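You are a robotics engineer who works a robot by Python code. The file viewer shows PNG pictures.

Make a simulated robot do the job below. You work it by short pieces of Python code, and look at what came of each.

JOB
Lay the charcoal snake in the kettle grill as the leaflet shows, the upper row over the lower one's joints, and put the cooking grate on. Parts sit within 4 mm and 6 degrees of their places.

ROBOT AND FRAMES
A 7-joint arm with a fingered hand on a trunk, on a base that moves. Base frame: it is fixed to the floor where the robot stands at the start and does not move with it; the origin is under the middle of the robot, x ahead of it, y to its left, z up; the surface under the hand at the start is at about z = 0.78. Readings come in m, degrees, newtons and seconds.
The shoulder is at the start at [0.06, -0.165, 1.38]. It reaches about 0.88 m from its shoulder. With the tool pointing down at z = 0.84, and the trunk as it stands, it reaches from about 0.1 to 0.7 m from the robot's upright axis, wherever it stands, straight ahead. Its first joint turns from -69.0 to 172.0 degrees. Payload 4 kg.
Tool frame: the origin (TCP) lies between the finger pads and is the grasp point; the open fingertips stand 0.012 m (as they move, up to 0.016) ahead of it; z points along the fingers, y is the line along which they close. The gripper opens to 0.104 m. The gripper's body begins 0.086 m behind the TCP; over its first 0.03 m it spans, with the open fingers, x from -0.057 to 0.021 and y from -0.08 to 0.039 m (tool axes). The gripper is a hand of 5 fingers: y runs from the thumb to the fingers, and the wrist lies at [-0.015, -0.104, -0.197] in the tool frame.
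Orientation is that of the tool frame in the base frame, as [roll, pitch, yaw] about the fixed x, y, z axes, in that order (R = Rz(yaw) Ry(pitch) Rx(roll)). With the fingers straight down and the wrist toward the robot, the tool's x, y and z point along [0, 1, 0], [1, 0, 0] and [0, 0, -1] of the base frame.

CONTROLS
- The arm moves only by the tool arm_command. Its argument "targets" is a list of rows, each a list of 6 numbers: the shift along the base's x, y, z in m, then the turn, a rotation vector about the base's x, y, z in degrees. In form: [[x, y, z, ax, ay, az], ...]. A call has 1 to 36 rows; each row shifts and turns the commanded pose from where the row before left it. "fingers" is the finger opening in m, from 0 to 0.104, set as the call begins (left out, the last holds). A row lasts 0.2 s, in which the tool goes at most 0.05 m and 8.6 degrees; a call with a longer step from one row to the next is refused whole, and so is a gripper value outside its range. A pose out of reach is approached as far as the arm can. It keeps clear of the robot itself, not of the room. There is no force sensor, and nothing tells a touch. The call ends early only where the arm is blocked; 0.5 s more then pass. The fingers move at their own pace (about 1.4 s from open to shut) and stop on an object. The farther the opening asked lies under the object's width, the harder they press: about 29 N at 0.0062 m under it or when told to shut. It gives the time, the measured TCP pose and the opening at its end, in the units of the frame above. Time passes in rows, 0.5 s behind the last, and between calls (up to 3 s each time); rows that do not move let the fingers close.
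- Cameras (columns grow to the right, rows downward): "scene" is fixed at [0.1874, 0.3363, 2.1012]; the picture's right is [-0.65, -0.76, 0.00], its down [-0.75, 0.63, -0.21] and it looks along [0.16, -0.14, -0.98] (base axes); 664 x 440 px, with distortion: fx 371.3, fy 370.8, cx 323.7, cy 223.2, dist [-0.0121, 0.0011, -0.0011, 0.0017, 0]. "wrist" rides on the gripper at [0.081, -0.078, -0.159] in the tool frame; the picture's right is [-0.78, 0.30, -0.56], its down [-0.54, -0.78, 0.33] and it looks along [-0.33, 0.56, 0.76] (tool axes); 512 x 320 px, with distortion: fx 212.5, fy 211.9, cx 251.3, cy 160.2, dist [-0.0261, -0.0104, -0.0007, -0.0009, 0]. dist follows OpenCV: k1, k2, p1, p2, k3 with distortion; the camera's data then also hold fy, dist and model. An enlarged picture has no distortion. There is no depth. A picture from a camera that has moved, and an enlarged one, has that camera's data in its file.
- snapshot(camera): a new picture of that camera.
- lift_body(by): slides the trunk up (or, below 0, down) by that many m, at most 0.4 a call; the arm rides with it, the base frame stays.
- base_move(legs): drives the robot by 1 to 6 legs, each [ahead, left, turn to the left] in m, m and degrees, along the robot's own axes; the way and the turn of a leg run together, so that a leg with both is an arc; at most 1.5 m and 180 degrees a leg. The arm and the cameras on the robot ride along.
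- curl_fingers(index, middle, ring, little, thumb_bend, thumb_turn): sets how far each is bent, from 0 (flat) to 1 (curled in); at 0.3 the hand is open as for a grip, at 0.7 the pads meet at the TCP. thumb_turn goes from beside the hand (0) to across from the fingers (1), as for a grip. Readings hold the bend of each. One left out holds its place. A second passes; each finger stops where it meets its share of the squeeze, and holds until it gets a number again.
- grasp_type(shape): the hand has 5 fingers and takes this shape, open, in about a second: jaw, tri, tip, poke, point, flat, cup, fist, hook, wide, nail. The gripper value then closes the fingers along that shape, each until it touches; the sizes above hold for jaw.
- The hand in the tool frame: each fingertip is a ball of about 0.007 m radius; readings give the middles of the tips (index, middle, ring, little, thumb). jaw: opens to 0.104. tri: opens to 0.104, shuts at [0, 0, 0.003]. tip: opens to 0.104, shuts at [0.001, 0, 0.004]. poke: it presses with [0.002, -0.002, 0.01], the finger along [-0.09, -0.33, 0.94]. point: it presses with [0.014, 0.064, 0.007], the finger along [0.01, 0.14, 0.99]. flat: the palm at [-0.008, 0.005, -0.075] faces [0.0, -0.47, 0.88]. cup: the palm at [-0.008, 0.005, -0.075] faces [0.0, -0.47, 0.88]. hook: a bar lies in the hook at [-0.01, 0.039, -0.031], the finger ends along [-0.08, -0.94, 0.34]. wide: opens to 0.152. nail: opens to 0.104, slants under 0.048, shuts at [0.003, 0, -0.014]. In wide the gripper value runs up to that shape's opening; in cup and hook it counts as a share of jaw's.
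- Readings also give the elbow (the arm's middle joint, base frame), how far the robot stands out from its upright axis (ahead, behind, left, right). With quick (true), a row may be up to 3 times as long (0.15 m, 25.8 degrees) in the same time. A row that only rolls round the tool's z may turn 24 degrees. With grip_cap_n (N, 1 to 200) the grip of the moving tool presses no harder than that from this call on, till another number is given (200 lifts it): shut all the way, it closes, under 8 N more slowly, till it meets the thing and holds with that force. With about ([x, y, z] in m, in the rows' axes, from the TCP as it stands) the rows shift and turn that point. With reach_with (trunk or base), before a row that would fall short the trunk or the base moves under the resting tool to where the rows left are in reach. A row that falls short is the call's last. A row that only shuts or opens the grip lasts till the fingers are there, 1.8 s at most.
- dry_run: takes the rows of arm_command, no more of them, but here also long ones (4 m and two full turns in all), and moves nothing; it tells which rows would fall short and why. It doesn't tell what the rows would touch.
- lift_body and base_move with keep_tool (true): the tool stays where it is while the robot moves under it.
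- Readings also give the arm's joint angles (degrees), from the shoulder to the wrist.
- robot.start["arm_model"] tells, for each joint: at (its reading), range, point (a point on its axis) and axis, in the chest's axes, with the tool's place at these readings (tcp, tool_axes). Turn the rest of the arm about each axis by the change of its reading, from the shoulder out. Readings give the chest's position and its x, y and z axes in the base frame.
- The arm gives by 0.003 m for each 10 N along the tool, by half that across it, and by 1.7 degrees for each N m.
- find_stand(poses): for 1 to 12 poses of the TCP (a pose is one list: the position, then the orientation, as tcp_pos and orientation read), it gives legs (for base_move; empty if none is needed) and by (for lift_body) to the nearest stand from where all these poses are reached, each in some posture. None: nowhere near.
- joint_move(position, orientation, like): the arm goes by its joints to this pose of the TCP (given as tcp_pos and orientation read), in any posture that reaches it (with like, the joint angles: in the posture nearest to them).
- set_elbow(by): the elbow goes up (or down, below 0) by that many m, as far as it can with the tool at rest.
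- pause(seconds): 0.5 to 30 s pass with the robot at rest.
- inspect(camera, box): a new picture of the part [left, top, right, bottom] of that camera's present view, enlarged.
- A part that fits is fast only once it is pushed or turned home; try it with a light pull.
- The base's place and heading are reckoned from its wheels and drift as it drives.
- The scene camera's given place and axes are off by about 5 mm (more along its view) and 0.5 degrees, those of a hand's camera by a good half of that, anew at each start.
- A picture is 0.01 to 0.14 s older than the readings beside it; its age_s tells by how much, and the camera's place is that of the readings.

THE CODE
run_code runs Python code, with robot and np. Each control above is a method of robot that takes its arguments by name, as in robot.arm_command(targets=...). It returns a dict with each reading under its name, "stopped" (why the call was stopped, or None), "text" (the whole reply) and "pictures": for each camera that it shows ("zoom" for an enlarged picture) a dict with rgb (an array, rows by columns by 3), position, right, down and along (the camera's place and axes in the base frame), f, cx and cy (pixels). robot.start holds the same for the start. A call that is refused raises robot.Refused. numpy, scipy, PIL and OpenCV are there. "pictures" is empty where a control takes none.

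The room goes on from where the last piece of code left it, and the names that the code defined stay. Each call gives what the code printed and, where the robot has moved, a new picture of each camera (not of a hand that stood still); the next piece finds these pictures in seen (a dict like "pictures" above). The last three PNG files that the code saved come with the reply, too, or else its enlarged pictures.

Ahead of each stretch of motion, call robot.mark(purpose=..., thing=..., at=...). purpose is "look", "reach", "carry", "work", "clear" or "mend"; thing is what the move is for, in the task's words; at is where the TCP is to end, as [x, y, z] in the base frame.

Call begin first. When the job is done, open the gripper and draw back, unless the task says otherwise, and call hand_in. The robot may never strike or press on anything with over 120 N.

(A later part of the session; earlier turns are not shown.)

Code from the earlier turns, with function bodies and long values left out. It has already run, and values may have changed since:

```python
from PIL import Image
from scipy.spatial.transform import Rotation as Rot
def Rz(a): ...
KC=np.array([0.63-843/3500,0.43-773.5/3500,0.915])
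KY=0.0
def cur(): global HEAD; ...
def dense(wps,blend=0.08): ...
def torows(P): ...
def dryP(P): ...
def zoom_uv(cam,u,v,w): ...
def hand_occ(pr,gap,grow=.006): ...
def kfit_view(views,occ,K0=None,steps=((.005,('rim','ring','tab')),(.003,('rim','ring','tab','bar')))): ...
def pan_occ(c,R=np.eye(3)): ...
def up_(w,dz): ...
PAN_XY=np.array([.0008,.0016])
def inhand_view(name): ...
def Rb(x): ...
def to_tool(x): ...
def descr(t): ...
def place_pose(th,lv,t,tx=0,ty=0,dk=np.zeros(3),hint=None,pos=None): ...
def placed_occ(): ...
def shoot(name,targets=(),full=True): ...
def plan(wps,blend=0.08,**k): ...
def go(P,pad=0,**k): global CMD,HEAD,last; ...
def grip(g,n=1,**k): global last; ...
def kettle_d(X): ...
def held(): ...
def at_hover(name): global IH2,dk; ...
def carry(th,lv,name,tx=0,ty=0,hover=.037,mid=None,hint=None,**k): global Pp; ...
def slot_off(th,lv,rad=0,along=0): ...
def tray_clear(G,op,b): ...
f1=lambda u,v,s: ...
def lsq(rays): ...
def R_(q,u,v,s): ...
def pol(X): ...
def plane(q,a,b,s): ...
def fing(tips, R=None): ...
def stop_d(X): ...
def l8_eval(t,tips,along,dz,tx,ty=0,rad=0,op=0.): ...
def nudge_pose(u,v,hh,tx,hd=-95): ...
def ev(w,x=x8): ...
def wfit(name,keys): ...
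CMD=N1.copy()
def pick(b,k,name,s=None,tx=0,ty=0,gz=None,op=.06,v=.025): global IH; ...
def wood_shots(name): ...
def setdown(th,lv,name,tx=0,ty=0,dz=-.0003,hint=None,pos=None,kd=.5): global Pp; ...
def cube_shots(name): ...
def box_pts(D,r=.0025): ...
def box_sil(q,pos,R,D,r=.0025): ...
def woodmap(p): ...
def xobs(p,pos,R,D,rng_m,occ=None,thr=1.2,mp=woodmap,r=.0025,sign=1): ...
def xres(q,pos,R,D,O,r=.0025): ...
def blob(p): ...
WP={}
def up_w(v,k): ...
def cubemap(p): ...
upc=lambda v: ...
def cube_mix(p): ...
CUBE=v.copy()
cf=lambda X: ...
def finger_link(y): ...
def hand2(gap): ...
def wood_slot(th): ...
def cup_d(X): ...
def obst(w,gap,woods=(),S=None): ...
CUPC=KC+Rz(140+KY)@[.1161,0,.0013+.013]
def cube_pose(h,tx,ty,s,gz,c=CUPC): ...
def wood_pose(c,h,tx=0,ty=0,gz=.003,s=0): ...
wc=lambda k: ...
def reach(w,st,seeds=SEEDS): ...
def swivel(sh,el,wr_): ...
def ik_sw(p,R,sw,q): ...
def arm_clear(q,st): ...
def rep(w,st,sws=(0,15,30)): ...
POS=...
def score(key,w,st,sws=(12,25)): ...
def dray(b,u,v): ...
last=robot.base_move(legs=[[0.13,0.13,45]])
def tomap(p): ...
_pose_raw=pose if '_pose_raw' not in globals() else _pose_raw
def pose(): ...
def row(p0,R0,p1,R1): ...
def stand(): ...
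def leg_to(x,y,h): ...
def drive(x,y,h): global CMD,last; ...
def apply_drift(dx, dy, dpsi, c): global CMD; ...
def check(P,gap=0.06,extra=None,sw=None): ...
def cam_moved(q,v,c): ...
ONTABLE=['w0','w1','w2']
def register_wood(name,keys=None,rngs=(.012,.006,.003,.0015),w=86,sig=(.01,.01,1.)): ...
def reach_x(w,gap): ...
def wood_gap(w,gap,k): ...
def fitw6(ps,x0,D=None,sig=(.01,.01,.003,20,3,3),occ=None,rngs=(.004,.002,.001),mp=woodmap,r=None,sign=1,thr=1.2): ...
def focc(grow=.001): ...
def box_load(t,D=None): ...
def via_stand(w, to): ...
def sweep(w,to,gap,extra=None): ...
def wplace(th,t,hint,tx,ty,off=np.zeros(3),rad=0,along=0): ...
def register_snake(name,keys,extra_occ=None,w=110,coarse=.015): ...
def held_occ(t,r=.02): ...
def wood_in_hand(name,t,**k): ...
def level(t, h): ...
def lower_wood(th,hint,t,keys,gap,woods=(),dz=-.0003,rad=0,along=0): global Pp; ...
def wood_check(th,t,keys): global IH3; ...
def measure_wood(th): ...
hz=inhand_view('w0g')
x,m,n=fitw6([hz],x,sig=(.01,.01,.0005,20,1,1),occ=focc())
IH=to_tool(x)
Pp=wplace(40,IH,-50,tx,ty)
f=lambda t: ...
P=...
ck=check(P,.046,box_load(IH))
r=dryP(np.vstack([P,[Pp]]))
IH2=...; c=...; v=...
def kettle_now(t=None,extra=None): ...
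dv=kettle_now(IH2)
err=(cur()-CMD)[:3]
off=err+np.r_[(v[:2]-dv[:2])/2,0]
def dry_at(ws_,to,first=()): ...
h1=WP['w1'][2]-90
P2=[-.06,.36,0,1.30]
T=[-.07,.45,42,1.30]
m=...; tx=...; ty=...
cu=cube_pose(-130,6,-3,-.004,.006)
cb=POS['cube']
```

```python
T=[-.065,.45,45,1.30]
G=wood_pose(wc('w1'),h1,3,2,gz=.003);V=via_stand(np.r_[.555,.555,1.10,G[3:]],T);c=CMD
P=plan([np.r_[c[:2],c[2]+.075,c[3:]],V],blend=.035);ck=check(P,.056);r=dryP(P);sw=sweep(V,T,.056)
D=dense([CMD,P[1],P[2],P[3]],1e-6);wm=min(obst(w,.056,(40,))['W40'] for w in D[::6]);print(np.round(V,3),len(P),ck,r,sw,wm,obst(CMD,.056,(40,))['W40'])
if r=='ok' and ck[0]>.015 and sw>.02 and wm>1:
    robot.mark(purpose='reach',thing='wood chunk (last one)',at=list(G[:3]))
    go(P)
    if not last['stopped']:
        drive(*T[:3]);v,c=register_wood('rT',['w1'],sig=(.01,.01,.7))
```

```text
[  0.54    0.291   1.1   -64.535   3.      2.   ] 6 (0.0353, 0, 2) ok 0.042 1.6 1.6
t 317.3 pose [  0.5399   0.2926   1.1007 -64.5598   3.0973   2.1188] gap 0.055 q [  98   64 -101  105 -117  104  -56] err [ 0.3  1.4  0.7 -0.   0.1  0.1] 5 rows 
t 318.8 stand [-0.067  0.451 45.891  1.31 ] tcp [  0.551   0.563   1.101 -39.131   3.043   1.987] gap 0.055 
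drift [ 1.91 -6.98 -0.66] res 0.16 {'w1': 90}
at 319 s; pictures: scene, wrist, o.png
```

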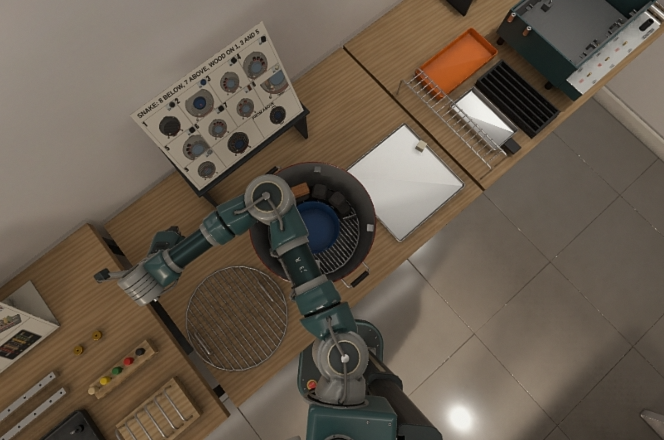

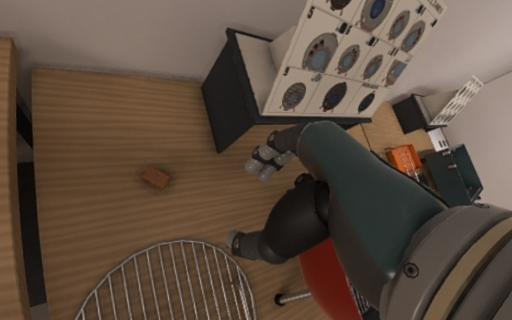

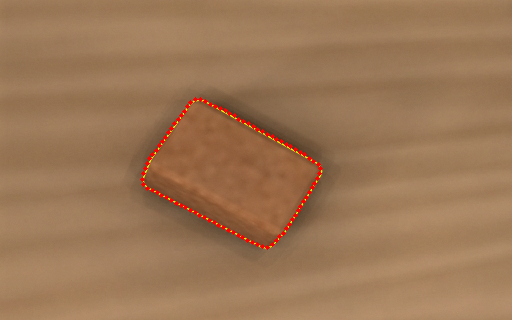

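```python
apply_drift(*v,c);G[:2]-=[.001,0]
P=plan([up_(G,.11),G],blend=.06,v=.042,vend=.15);ck=check(P,.055);r=dryP(P);print(len(P),ck,r,wood_gap(G,.055,'w1'),[rep(w,stand(),(5,20)) for w in P[-5::2]])
if r=='ok' and ck[0]>.02:
    go(P);print(last['elbow'],arm_clear(np.array(last['joint angles']),stand()))
    hz=inhand_view('w1b');x,m,n=fitw6([hz],np.r_[wc('w1'),WP['w1'][2],0,0],sig=(.01,.01,.0006,20,1,1),occ=focc());t=to_tool(x);print(descr(t),m,n)
    if not last['stopped'] and np.abs(t[0][:2]).max()<.005 and m<.3:
        grip(.015,1,grip_cap_n=8);x[:2]=(pose()[0]+pose()[1]@[t[0][0],0,t[0][2]])[:2]
        hz=inhand_view('w1g');x,m,n=fitw6([hz],x,sig=(.01,.01,.0005,20,1,1),occ=focc());IH=to_tool(x);print(descr(IH),m,n)
```

```text
11 (0.0783, 69, 10) ok {'w1': 11.6} ['0.57 32j5/10 37j3/13', '0.60 29j5/6 40j5/8', '0.62 27j5/4 39j5/7']
t 321.3 pose [  0.652    0.5767   0.8028 -39.7959   3.106    2.1176] gap 0.055 q [  66   39 -106   52 -125   64  -60] err [-2.4  1.5  0.5  0.1  0.1  0.1] 10 rows 
[0.4092, 0.4105, 1.1947] 0.07203853556846126
in tool mm [-0.1  5.   6.4] yaw -0.8 tilt [ 2.2 -2.2] 0.08 82
t 323.5 gap 0.0252 err [ 0.1 -0.6  0.5  0.1  0.1  0.1] tips [0.0084, 0.0194, 0.0039] [-0.0092, 0.0185, 0.0036] [0.0002, -0.0215, 0.0033] 
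in tool mm [ 0.2 -0.9  6.5] yaw -3.3 tilt [ 2.  -1.4] 0.08 51
at 324 s; pictures: scene, wrist, o.png
```

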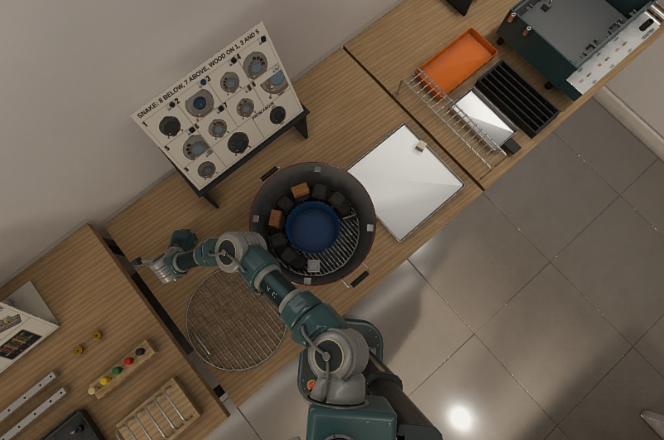

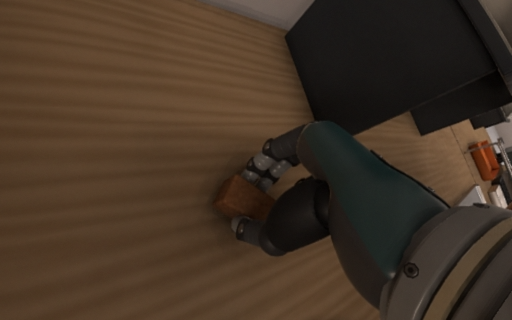

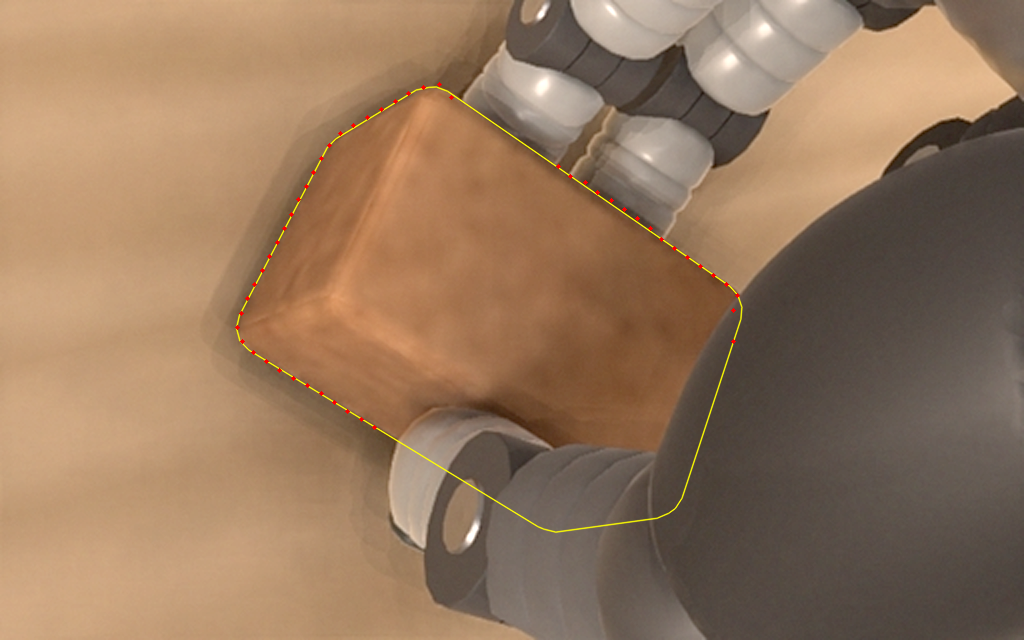

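```python
measure_wood(40);Image.open('o.png').save('a.png');ONTABLE.remove('w1')
tx,ty=3,2;Pp=wplace(100,IH,-80,tx,ty);Hv=Pp.copy();Hv[2]=1.095;V=via_stand(Hv,P2);c=CMD
P=plan([np.r_[c[:2],c[2]+.07,c[3:]],V],blend=.05);ck=check(P,.03,box_load(IH));r=dryP(P);sw=sweep(V,P2,.03,box_load(IH));print(np.round(V,3),len(P),ck,r,sw,dry_at([Hv,Pp],P2,[np.r_[c[:2],c[2]+.07,c[3:]]]))
if r=='ok' and ck[0]>.015 and sw>.015:
    robot.mark(purpose='carry',thing='wood chunk onto upper briquette 1',at=list(Pp[:3]))
    go(P)
    if not last['stopped'] and last['finger_gap']>.02:
        drive(*P2[:3]);IH2=wood_in_hand('hW1',IH);v,c=register_snake('rP',['U1','U2','U4','U6'],held_occ(IH2),coarse=.018)
```

```text
wood at 40 radial, along, z [ 0.3 -0.3  0.1] yaw -1.2 0.12 90
[  0.264   0.73    1.095 -31.431   3.      2.   ] 14 (0.0779, 69, 0) ok 0.028 ok
t 327.2 pose [  0.2639   0.7292   1.0949 -31.6478   3.0498   1.9215] gap 0.0253 q [ 111   16 -114  114  -86   99  -10] err [ 0.1 -1.2 -0.1 -0.2  0.  -0.1] 13 rows 
t 329.8 stand [-0.061  0.36  -1.364  1.314] tcp [  0.37    0.313   1.095 -78.088   3.097   1.904] gap 0.0253 
now in tool mm [ 0.4 -1.2  6.5] yaw -2.6 tilt [ 0.8 -0.1] 0.14 52
coarse [2.7936 0.001  0.006 ]
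drift [-0.16  6.62  0.7   0.65] res 0.17 {'U1': (27, 54), 'U2': (42, 60), 'U4': (41, 54), 'U6': (37, 38)}
at 330 s; pictures: scene, wrist, a.png, o.png, r.png
```

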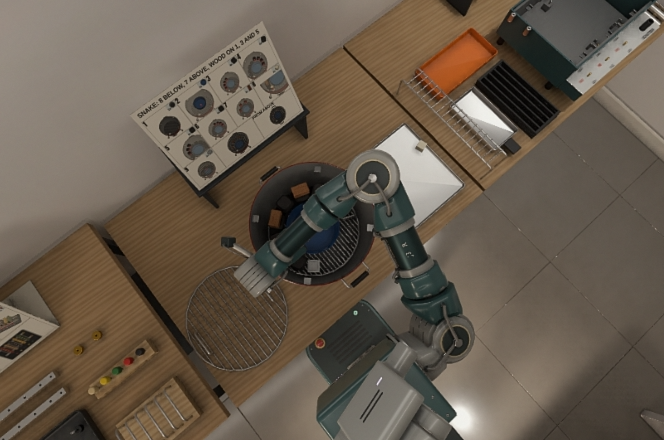

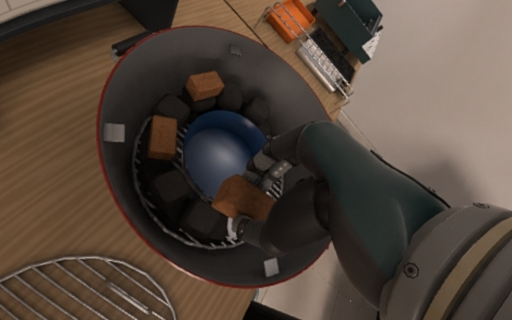

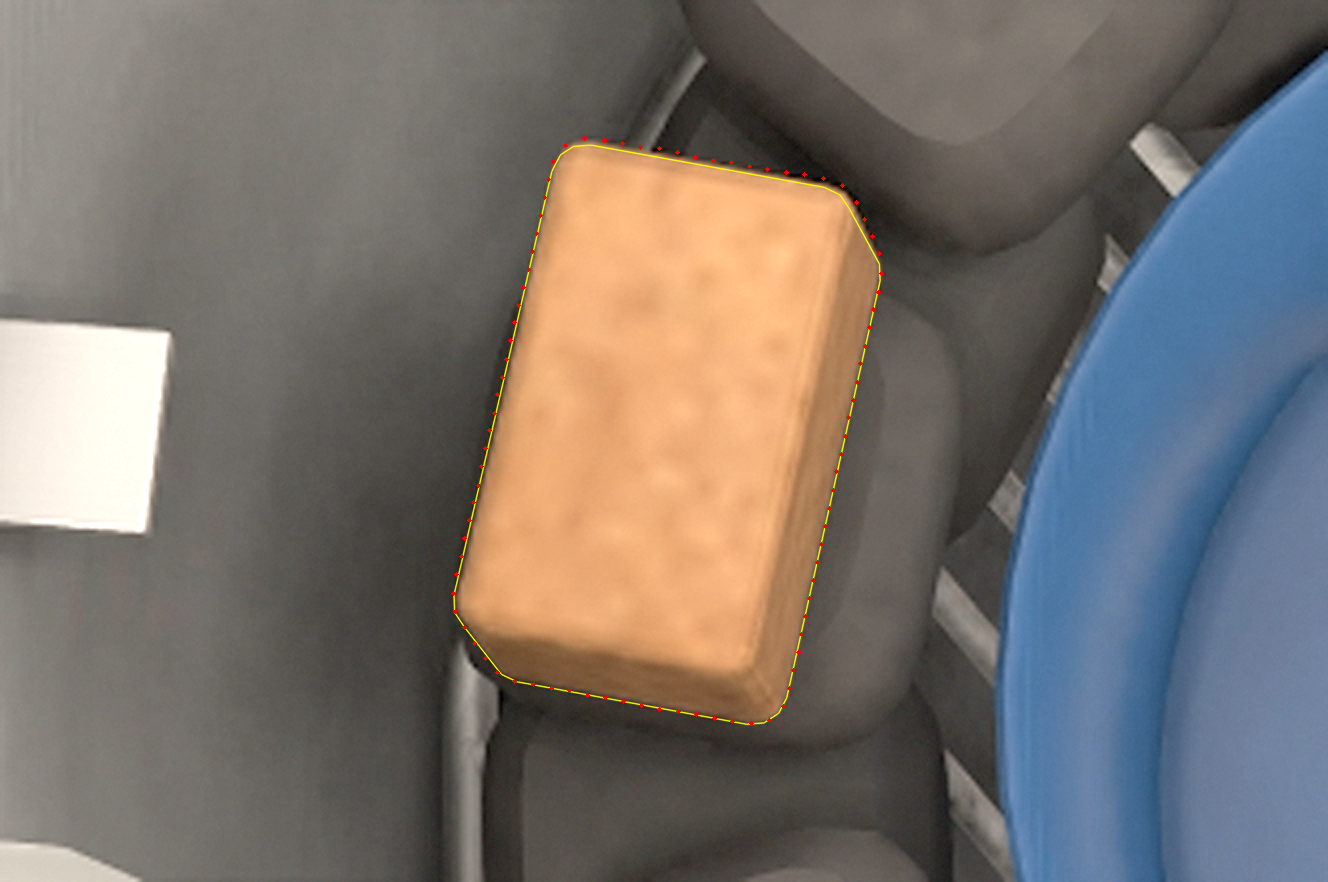

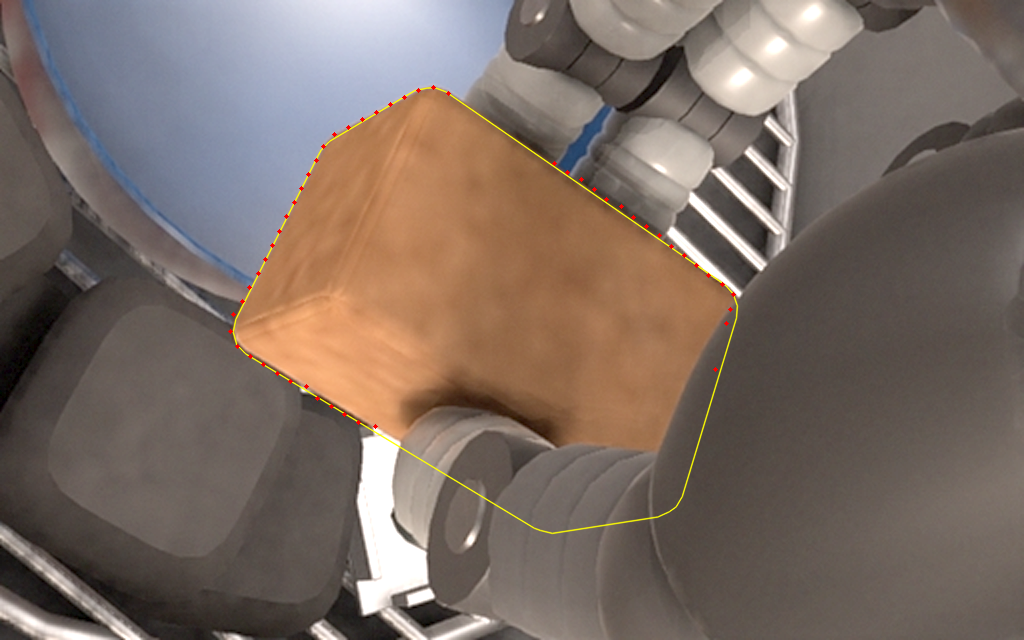

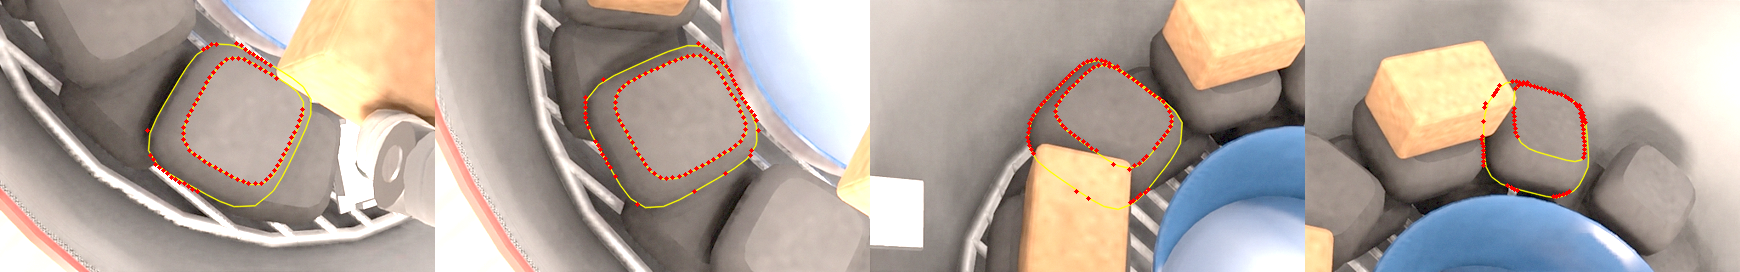

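```python
apply_drift(*v[:3],c)
t=(IH2[0],Rot.from_matrix([IH[1],IH2[1]]).mean().as_matrix())
lower_wood(100,-80,t,['U2','U4'],.036,(40,-20),dz=-.0005);dv=kettle_now(t)
```

```text
lean 0.8 1.4 delta [ -0.2   2.5 -97.2   0.5  -2.3  -0.5] {'pan': 17.8, 'kettle': 17.2, 'cup': 73.2, 'L1': 39.9, 'L2': 40.1, 'L3': 60.5, 'U1': 10.3, 'U2': 22.8, 'U3': 64.3, 'W40': 57.5, 'W-20': 127.8}
8 (0.0172, 6, 7) ok
t 331.5 pose [  0.3695   0.3206   0.9974 -76.93     0.8583   1.5017] gap 0.0253 q [ 100   11 -121  109  -96   95   -6] err [-0.6 -1.3 -0.3 -0.   0.1  0.1] 7 rows 
drift [-0.17  1.51 -0.02  1.22] res 0.1 {'U2': (42, 59), 'U4': (39, 41)}
now in tool mm [ 0.9 -1.2  6.5] yaw -2.6 tilt [0.5 0.2] 0.07 51
wood radial, along, z [0.3 0.2 0.4] yaw 0.2 tilt [ 1.3 -0.7]
kettle seen off by [-0.1 -1.7 -0.6] 0.14 130
at 332 s; pictures: scene, wrist, r.png, o.png
```

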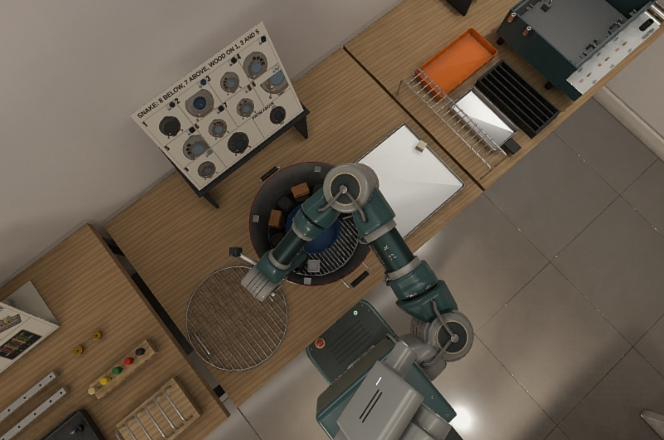

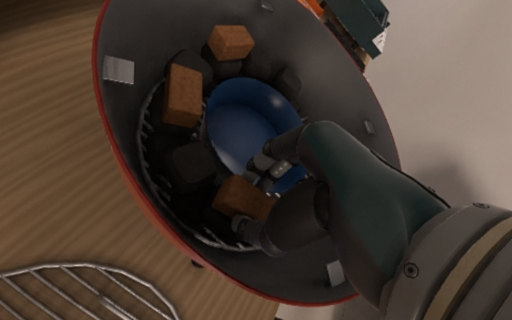

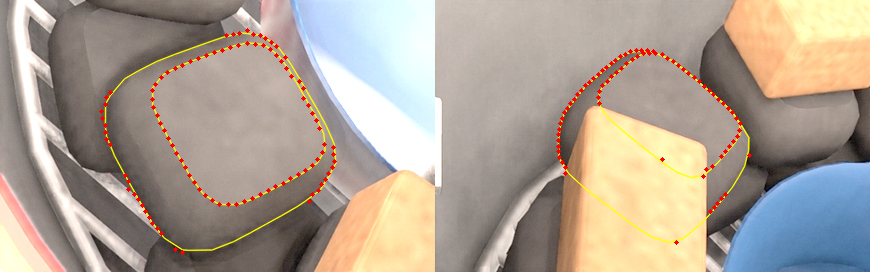

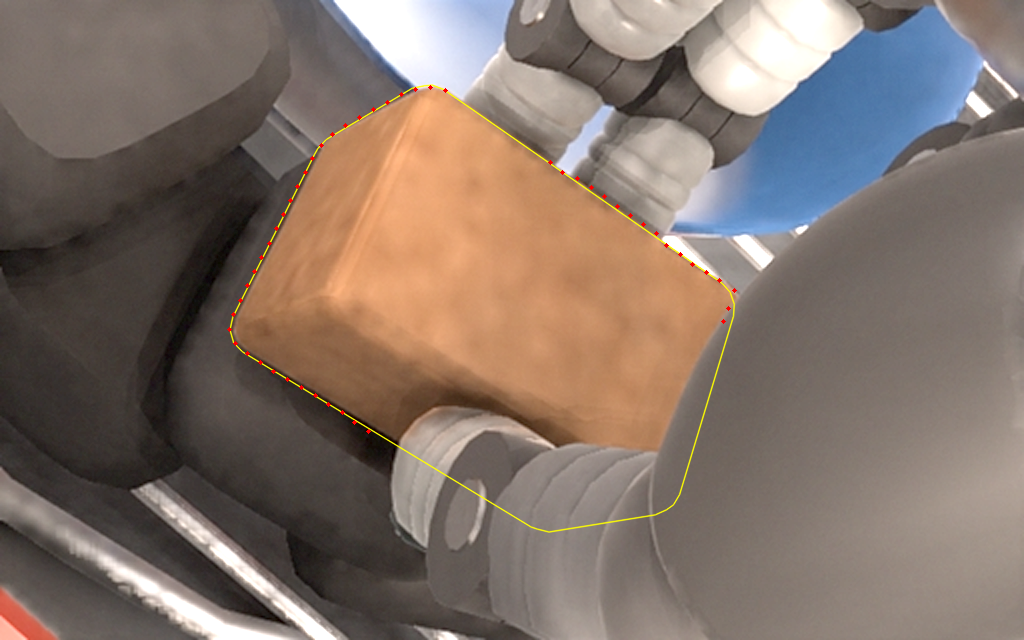

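```python
robot.mark(purpose='clear',thing='wood chunk on upper briquette 1',at=list(CMD[:3]+[0,0,.1]));grip(.036)
b=[]
for tx in (0,3,6,9):
    for ty in (-4,-7,-10,-13):
        for s in (-.002,-.004,-.005):
            gz=.0095-.021*abs(np.sin(np.radians(tx)))-.009*abs(np.sin(np.radians(ty)))
            w=cube_pose(-130+KY,tx,ty,s,gz,CUPC+Rz(140)@[0,.0008,.001]);o=obst(w,.032,(100,));oc=obst(w,.027,(100,))
            kt=min(obst(up_(w,z),.032,(100,))['kettle'] for z in np.arange(0,.11,.008))
            b.append((min(o['L1']+1,kt-3,o['cup'],o['pan']-2,o['U1']-2,o['W100']-3),tx,ty,s,round(gz,4),'L1',o['L1'],oc['L1'],'kettle',kt,'cup',o['cup'],'pan',o['pan'],'U1',o['U1'],'W',o['W100']))
b.sort(key=lambda t:-t[0])
for t_ in b[:14]: print(*t_)
```

```text
t 333.0 gap 0.0353 err [-0.9 -0.7 -0.8 -0.   0.1  0.1] tips [0.0081, 0.0253, 0.0036] [-0.0096, 0.0252, 0.0034] [0.0, -0.0264, 0.0035] 
0.30000000000000004 9 -7 -0.005 0.0051 L1 -0.7 1.4 kettle 4.1 cup 1.0 pan 24.7 U1 17.6 W 13.3
0.09999999999999998 9 -10 -0.005 0.0047 L1 -0.9 1.1 kettle 7.1 cup 0.3 pan 22.6 U1 16.4 W 11.4
0.0 6 -10 -0.005 0.0057 L1 -1.0 0.6 kettle 5.9 cup 2.2 pan 22.3 U1 14.9 W 9.4
-0.10000000000000009 9 -7 -0.004 0.0051 L1 -1.1 1.0 kettle 5.0 cup 1.0 pan 23.8 U1 16.9 W 12.7
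-0.19999999999999996 3 -10 -0.005 0.0068 L1 -1.2 0.2 kettle 5.4 cup 4.3 pan 22.3 U1 13.5 W 7.4
-0.30000000000000004 3 -7 -0.004 0.0073 L1 -1.3 0.4 kettle 3.0 cup 5.1 pan 23.6 U1 14.2 W 8.5
-0.30000000000000004 6 -7 -0.004 0.0062 L1 -1.3 0.8 kettle 3.6 cup 3.0 pan 23.7 U1 15.7 W 10.6
-0.30000000000000004 6 -13 -0.005 0.0053 L1 -1.3 0.0 kettle 9.4 cup 1.5 pan 20.1 U1 13.5 W 7.5
-0.30000000000000004 9 -10 -0.004 0.0047 L1 -1.3 0.8 kettle 8.0 cup 0.3 pan 21.7 U1 15.8 W 10.8
-0.3999999999999999 6 -7 -0.005 0.0062 L1 -0.9 1.2 kettle 2.6 cup 3.0 pan 24.5 U1 16.3 W 11.2
-0.3999999999999999 6 -10 -0.004 0.0057 L1 -1.4 0.3 kettle 6.9 cup 2.2 pan 21.4 U1 14.3 W 8.7
-0.4 9 -13 -0.005 0.0042 L1 -1.1 0.5 kettle 10.4 cup -0.4 pan 20.6 U1 15.0 W 9.6
-0.5 0 -7 -0.004 0.0084 L1 -1.5 -0.1 kettle 2.6 cup 7.3 pan 23.1 U1 12.8 W 6.6
-0.5 3 -10 -0.004 0.0068 L1 -1.5 -0.1 kettle 6.4 cup 4.3 pan 21.5 U1 12.9 W 6.7
at 333 s; pictures: scene, wrist
```

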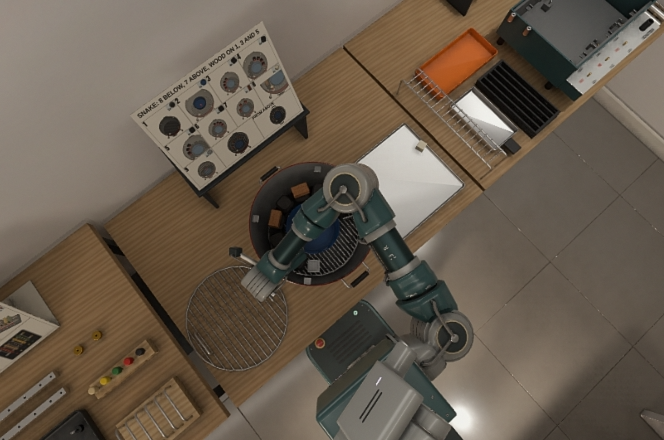

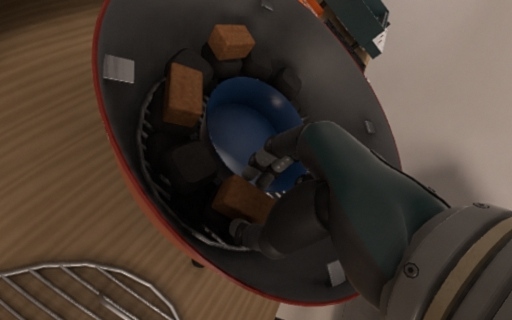

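```python
CD=np.array([.030,.030,.0262]);CBC=np.array([CUBE[0],CUBE[1],.785+.0131]);hc=CUBE[2]+90
G=cube_pose(hc,4,-9,-.0035,.0075,CBC);c=CMD;f=lambda t:c[3:]*(1-t)+G[3:]*t
P=plan([np.r_[c[:2],c[2]+.07,c[3:]],np.r_[c[:2]+[.002,-.03],1.11,f(.1)],np.r_[.39,-.10,1.085,f(.8)],up_(G,.14),up_(G,.04)],blend=.07)
D=dense([CMD,P[1],P[2],P[3]],1e-6);wm=min(obst(w,.036,(100,))['W100'] for w in D[::6]);ck=check(P,.04);r=dryP(np.vstack([P,[up_(G,.02),G]]));print(len(P),ck,r,wm,obst(CMD,.036,(100,))['W100'],rep(G,stand(),(15,30)))
if r=='ok' and ck[0]>.01 and wm>.8:
    robot.mark(purpose='reach',thing='lighter cube',at=list(G[:3]))
    go(P,pad=1);measure_wood(100);Image.open('o.png').save('a.png')
    hz=shoot('cb',[('c',CBC,100)])['z']['c'];x,m,n=fitw6([hz],np.r_[CBC,CUBE[2],0,0],D=CD,sig=(.01,.01,.0005,5,.5,.5),occ=focc(),rngs=(.004,.002,.001),mp=cube_mix,r=.002,sign=0,thr=2.5);print(np.round((x[:3]-CBC)*1e3,1),x[3]-CUBE[2],m,n)
```

```text
21 (0.017, 6, 0) ok 0.7 0.7 0.65 41j5/14 52j3/14
at 333 s; pictures: scene, wrist
```

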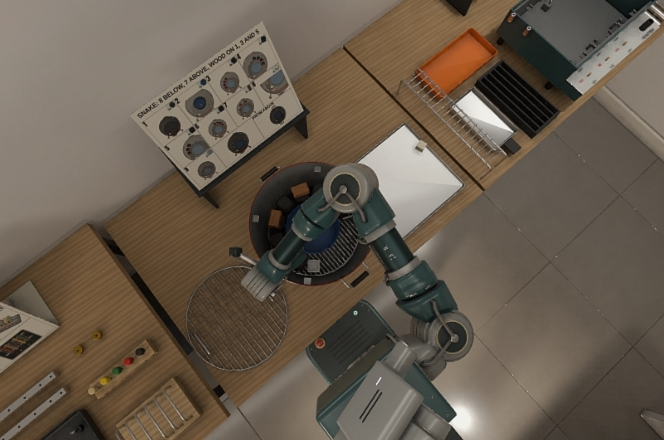

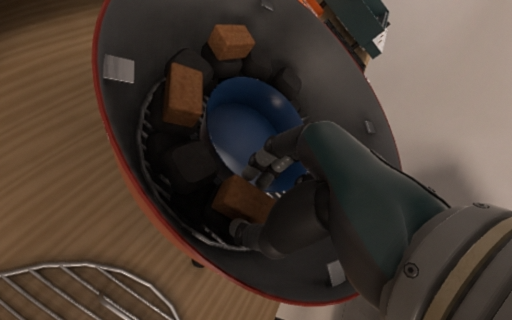

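```python
robot.mark(purpose='reach',thing='lighter cube',at=list(G[:3]))
go(P,pad=1);print(last['chest position']);measure_wood(100);Image.open('o.png').save('a.png')
hz=shoot('cb',[('c',CBC,100)])['z']['c'];x,m,n=fitw6([hz],np.r_[CBC,CUBE[2],0,0],D=CD,sig=(.01,.01,.0005,5,.5,.5),occ=focc(),rngs=(.004,.002,.001),mp=cube_mix,r=.002,sign=0,thr=2.5);print(np.round((x[:3]-CBC)*1e3,1),x[3]-CUBE[2],m,n)
```

```text
t 338.2 pose [  0.3976  -0.3151   0.8486 -72.3682   4.0661  -8.9371] gap 0.0353 q [  75   62 -124   48 -106   44 -101] err [ 0.6 -2.4 -0.4 -0.1  0.1  0.1] 21 rows 
[-0.0607, 0.3498, 1.3056]
wood at 100 radial, along, z [0.1 1.  0.1] yaw 1.2 0.07 90
[-2.5 -2.4  0.5] -0.40340881977428467 0.07 85
at 338 s; pictures: scene, wrist, a.png, o.png
```

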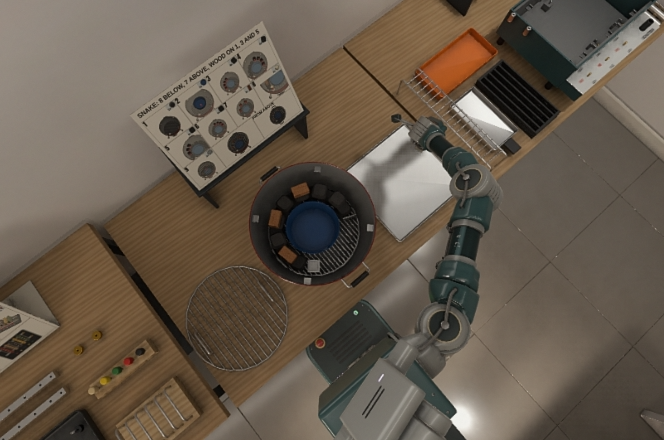

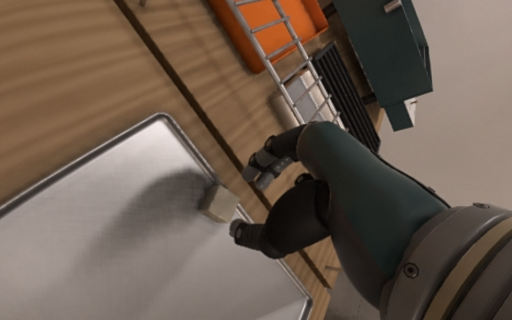

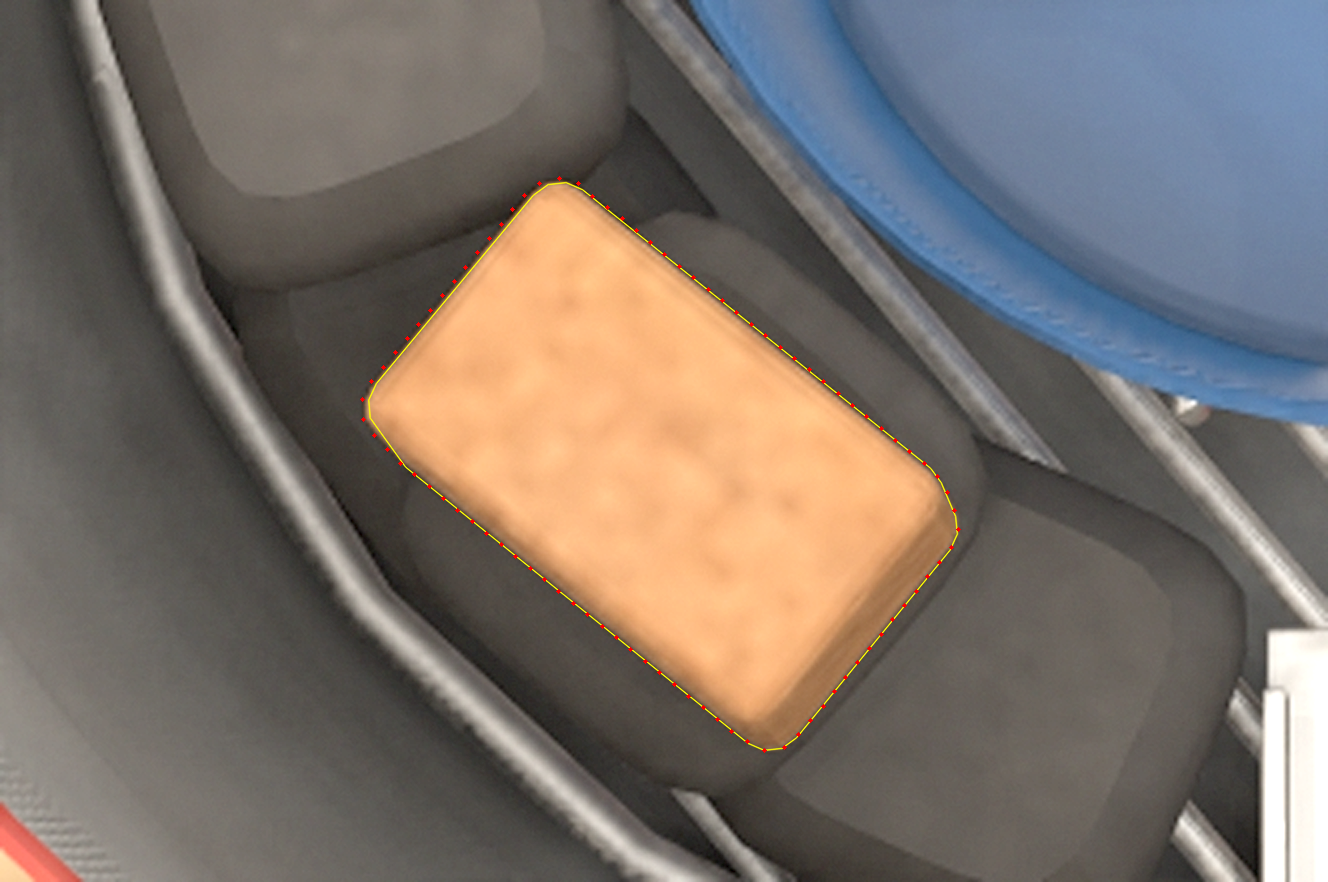

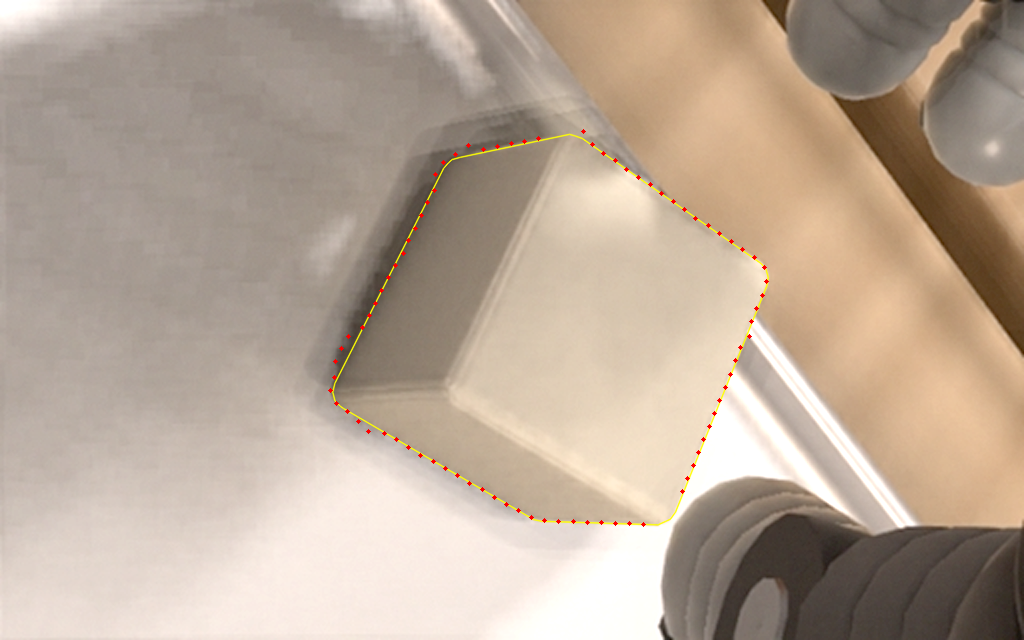

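```python
G2=G.copy();G2[:3]+=(x[:3]-CBC)-(cur()-CMD)[:3];G2[2]=G[2]+.0004
P=plan([np.r_[G2[:2],G2[2]+.022,G2[3:]],G2],blend=.006,v=.016,vend=.25);print(len(P),dryP(P))
go(P,fingers=.040)
def fit_cube(name,x0,sig):
    hz=inhand_view(name);x,m,n=fitw6([hz],x0,D=CD,sig=sig,occ=focc(),rngs=(.002,.0012,.0008),mp=cube_mix,r=.002,sign=0,thr=2.);t=to_tool(x);print(descr(t),m,n);return x,t
xc,t=fit_cube('cbb',x,(.01,.01,.001,5,.7,.7));print(xc[:3]-CBC,last['fingertips'])
R_c=Rb(xc);p0,R0=pose();print('tips in the cube frame',[np.round(R_c.T@(p0+R0@last['fingertips'][i]-xc[:3])*1e3,1) for i in (0,1,4)])
```

```text
5 ok
t 339.4 pose [  0.3951  -0.3147   0.8105 -72.3836   4.0944  -8.846 ] gap 0.0401 q [  67   57 -123   40 -101   40 -103] err [ 1.2 -1.9  1.  -0.1  0.1  0.2] 4 rows 
in tool mm [ 3.2  1.5 11.1] yaw -0.5 tilt [-8.4 -3.4] 0.13 75
[-0.003  -0.0033  0.0009] [[0.0079, 0.0269, 0.0041], [-0.0089, 0.0265, 0.0041], [-0.0262, -0.0066, -0.0547], [-0.0373, -0.0093, -0.0614], [0.0003, -0.0283, 0.0031]]
tips in the cube frame [array([-5.9, 25.7,  4.7]), array([10.7, 25.6,  7.2]), array([  1.9, -29.2,  10. ])]
at 339 s; pictures: scene, wrist, o.png
```

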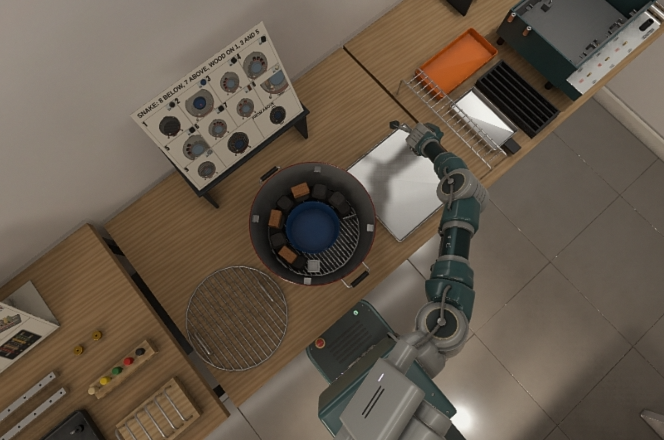

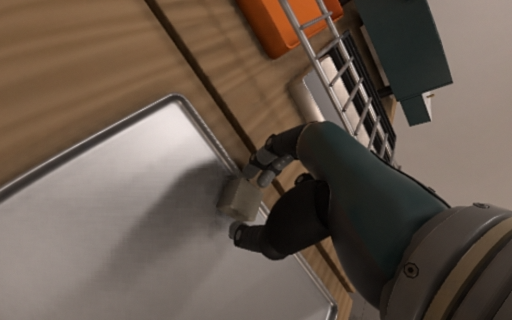

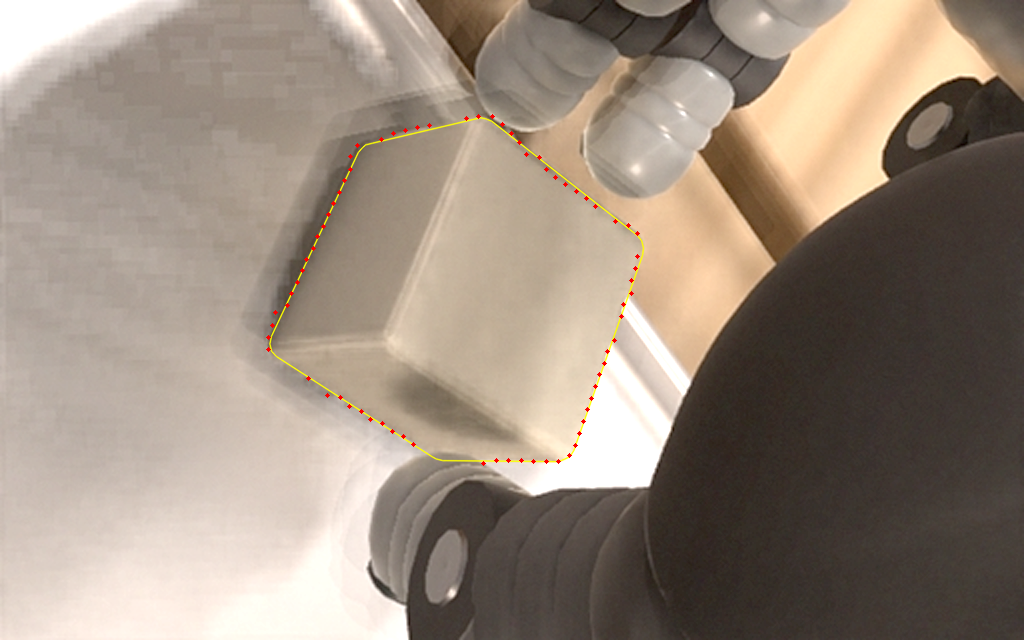

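```python
G3=CMD.copy();G3[:3]+=Rz(hc)@[0,-.0012,-.0005]
go(np.array([CMD,G3]),fingers=.015,grip_cap_n=5)
print(last['fingertips'])
xc,IH=fit_cube('cbg',xc,(.005,.005,.0004,5,.7,.7));R_c=Rb(xc);p0,R0=pose();print('tips in the cube frame',[np.round(R_c.T@(p0+R0@last['fingertips'][i]-xc[:3])*1e3,1) for i in (0,1,4)])
```

```text
t 340.8 pose [  0.3933  -0.3141   0.8082 -72.4806   4.0426  -8.9509] gap 0.0339 q [  67   58 -123   41 -102   40 -102] err [ 0.3 -0.6 -0.9 -0.2  0.   0. ] 1 rows 
[[0.0078, 0.0245, 0.0039], [-0.0087, 0.0235, 0.0027], [-0.0248, -0.0067, -0.0627], [-0.0361, -0.0077, -0.0686], [0.0004, -0.0198, 0.0023]]
in tool mm [5.7 3.3 8. ] yaw -4.0 tilt [-8.8 -2.4] 0.1 64
tips in the cube frame [array([-4.2, 21.1,  2.8]), array([12. , 21.4,  6.6]), array([  6. , -22.4,   7.4])]
at 341 s; pictures: scene, wrist, o.png
```

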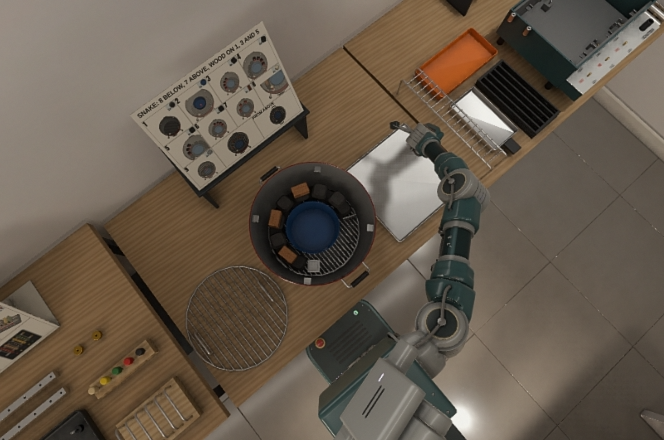

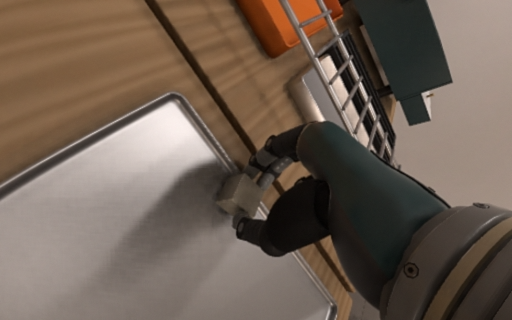

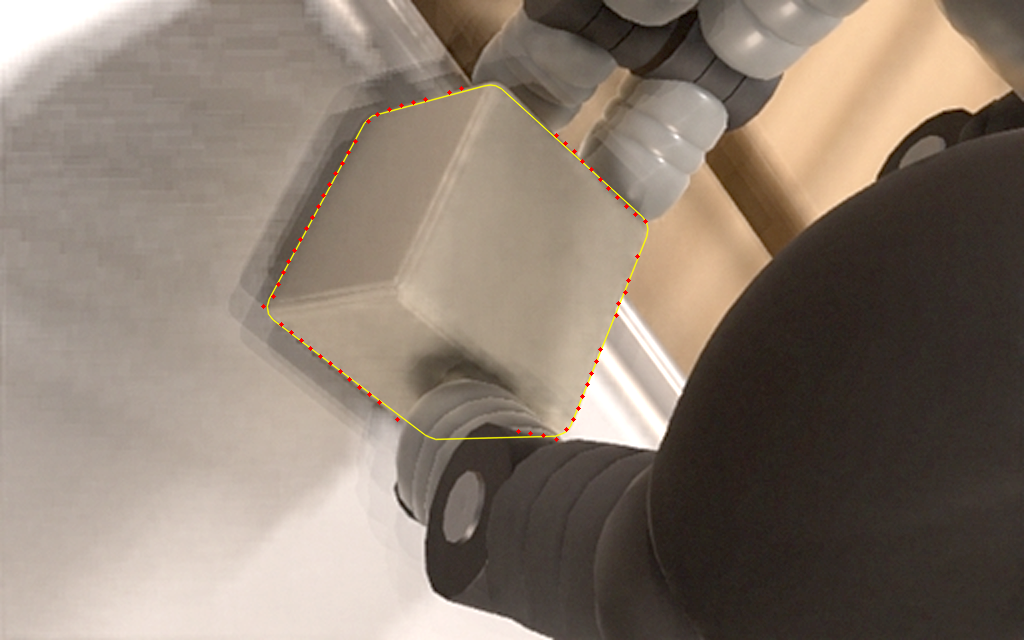

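```python
import re,ast
def tips_now():
    t=robot.dry_run(targets=[[0.]*6])['text'];a=np.array(ast.literal_eval(t[t.index('[['):t.index(']]')+2]));p0,R0=_pose_raw();return (a-p0)@R0
print(np.round(tips_now(),4))
s=robot.snapshot(camera='wrist');print({k:v for k,v in s.items() if k not in('pictures',)})
xc,IH=fit_cube('cbg2',xc,(.005,.005,.0006,5,.7,.7))
```

```text
[[ 0.0077  0.0251  0.0033]
 [-0.0097  0.0229  0.0032]
 [-0.025  -0.0073 -0.0623]
 [-0.0365 -0.0078 -0.0685]
 [-0.0001 -0.0202  0.0017]]
{'stopped': None, 'text': 'taken', 'taken': ''}
in tool mm [5.9 3.1 7.6] yaw -4.8 tilt [-8.9 -1.6] 0.09 67
at 341 s; pictures: scene, wrist, o.png
```

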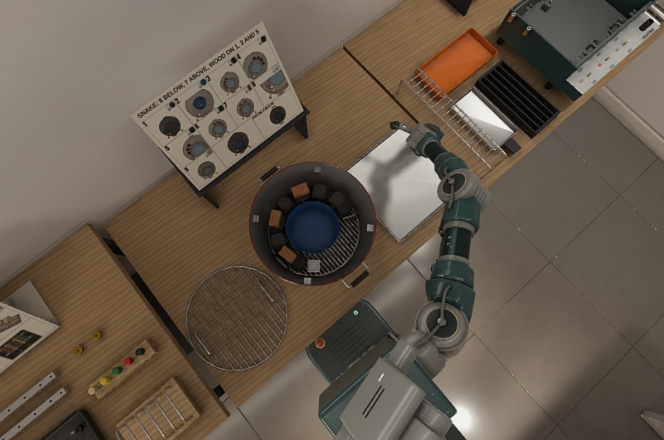

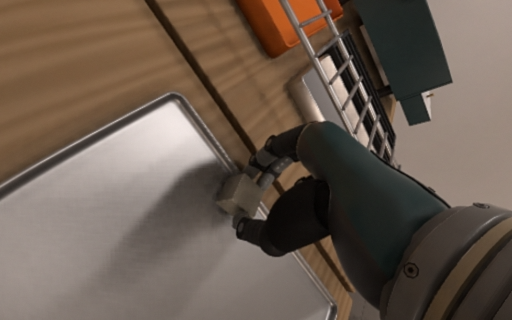

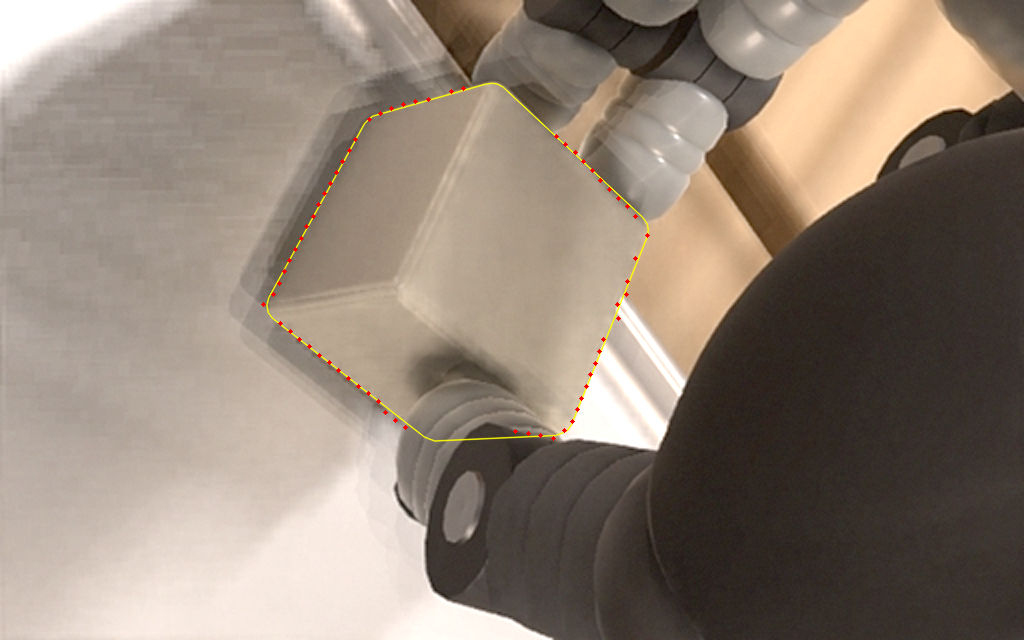

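```python
def hand_act(tips,op=0.):
    yf=(tips[0][1]+tips[1][1])/2+op;yt=-tips[4][1]+op
    S=hand2(2*(yf-.007)).copy();S[:10]=hand2(2*(yt-.0075))[:10];return S
def cube_place(t,tx,ty,rad=0,along=0,dz=0):
    return place_pose(140,0,t,tx,ty,hint=-130,pos=CUPC+Rz(140+KY)@[rad*1e-3,along*1e-3,dz*1e-3])
def cube_load(t): X=box_pts(CD,.002)[::3]@t[1].T+t[0];return np.c_[X,np.zeros(len(X))]
tips=last['fingertips'];print('level',level(IH,-130))
for tx,ty in ((2,-9),(4,-9),(6,-9),(4,-11),(6,-12)):
    w=cube_place(IH,tx,ty,0,.6,1);oc=obst(w,0,(100,),hand_act(tips));o=obst(w,0,(100,),hand_act(tips,.002));kt=min(obst(up_(w,z),0,(100,),hand_act(tips,.002))['kettle'] for z in np.arange(0,.11,.006))
    print(tx,ty,np.round(w,4),'closed L1',oc['L1'],'open',{k:v for k,v in o.items() if v<15},'tab on the way',kt,'cube',{k:v for k,v in obst(w,0,(100,),cube_load(IH)).items() if v<12})
```

```text
level [ 1.6038 -8.9261]
2 -9 [   0.2986    0.2881    0.9416 -124.7316    2.       -9.    ] closed L1 -1.2 open {'kettle': 7.1, 'cup': 3.2, 'L1': -2.3, 'U1': 13.5, 'W100': 7.9} tab on the way 3.5 cube {'cup': 0.8, 'L1': 8.6}
4 -9 [   0.2985    0.2878    0.9417 -124.4255    4.       -9.    ] closed L1 -0.3 open {'kettle': 8.8, 'cup': 2.6, 'L1': -1.3, 'W100': 9.3} tab on the way 4.0 cube {'cup': 0.3, 'L1': 8.1}
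6 -9 [   0.2983    0.2876    0.9418 -124.1258    6.       -9.    ] closed L1 0.7 open {'kettle': 10.8, 'cup': 1.9, 'L1': -0.3, 'W100': 10.7} tab on the way 4.9 cube {'cup': -0.1, 'L1': 7.7}
4 -11 [   0.2987    0.2877    0.9419 -124.4213    4.      -11.    ] closed L1 -0.4 open {'kettle': 11.9, 'cup': 2.5, 'L1': -1.4, 'U1': 13.9, 'W100': 7.9} tab on the way 6.5 cube {'cup': -0.1, 'L1': 8.3}
6 -12 [   0.2987    0.2873    0.942  -124.1155    6.      -12.    ] closed L1 0.4 open {'kettle': 14.3, 'cup': 1.8, 'L1': -0.6, 'U1': 14.8, 'W100': 8.5} tab on the way 8.4 cube {'cup': -0.7, 'L1': 8.0}
at 341 s; pictures: none, as the robot has not moved
```

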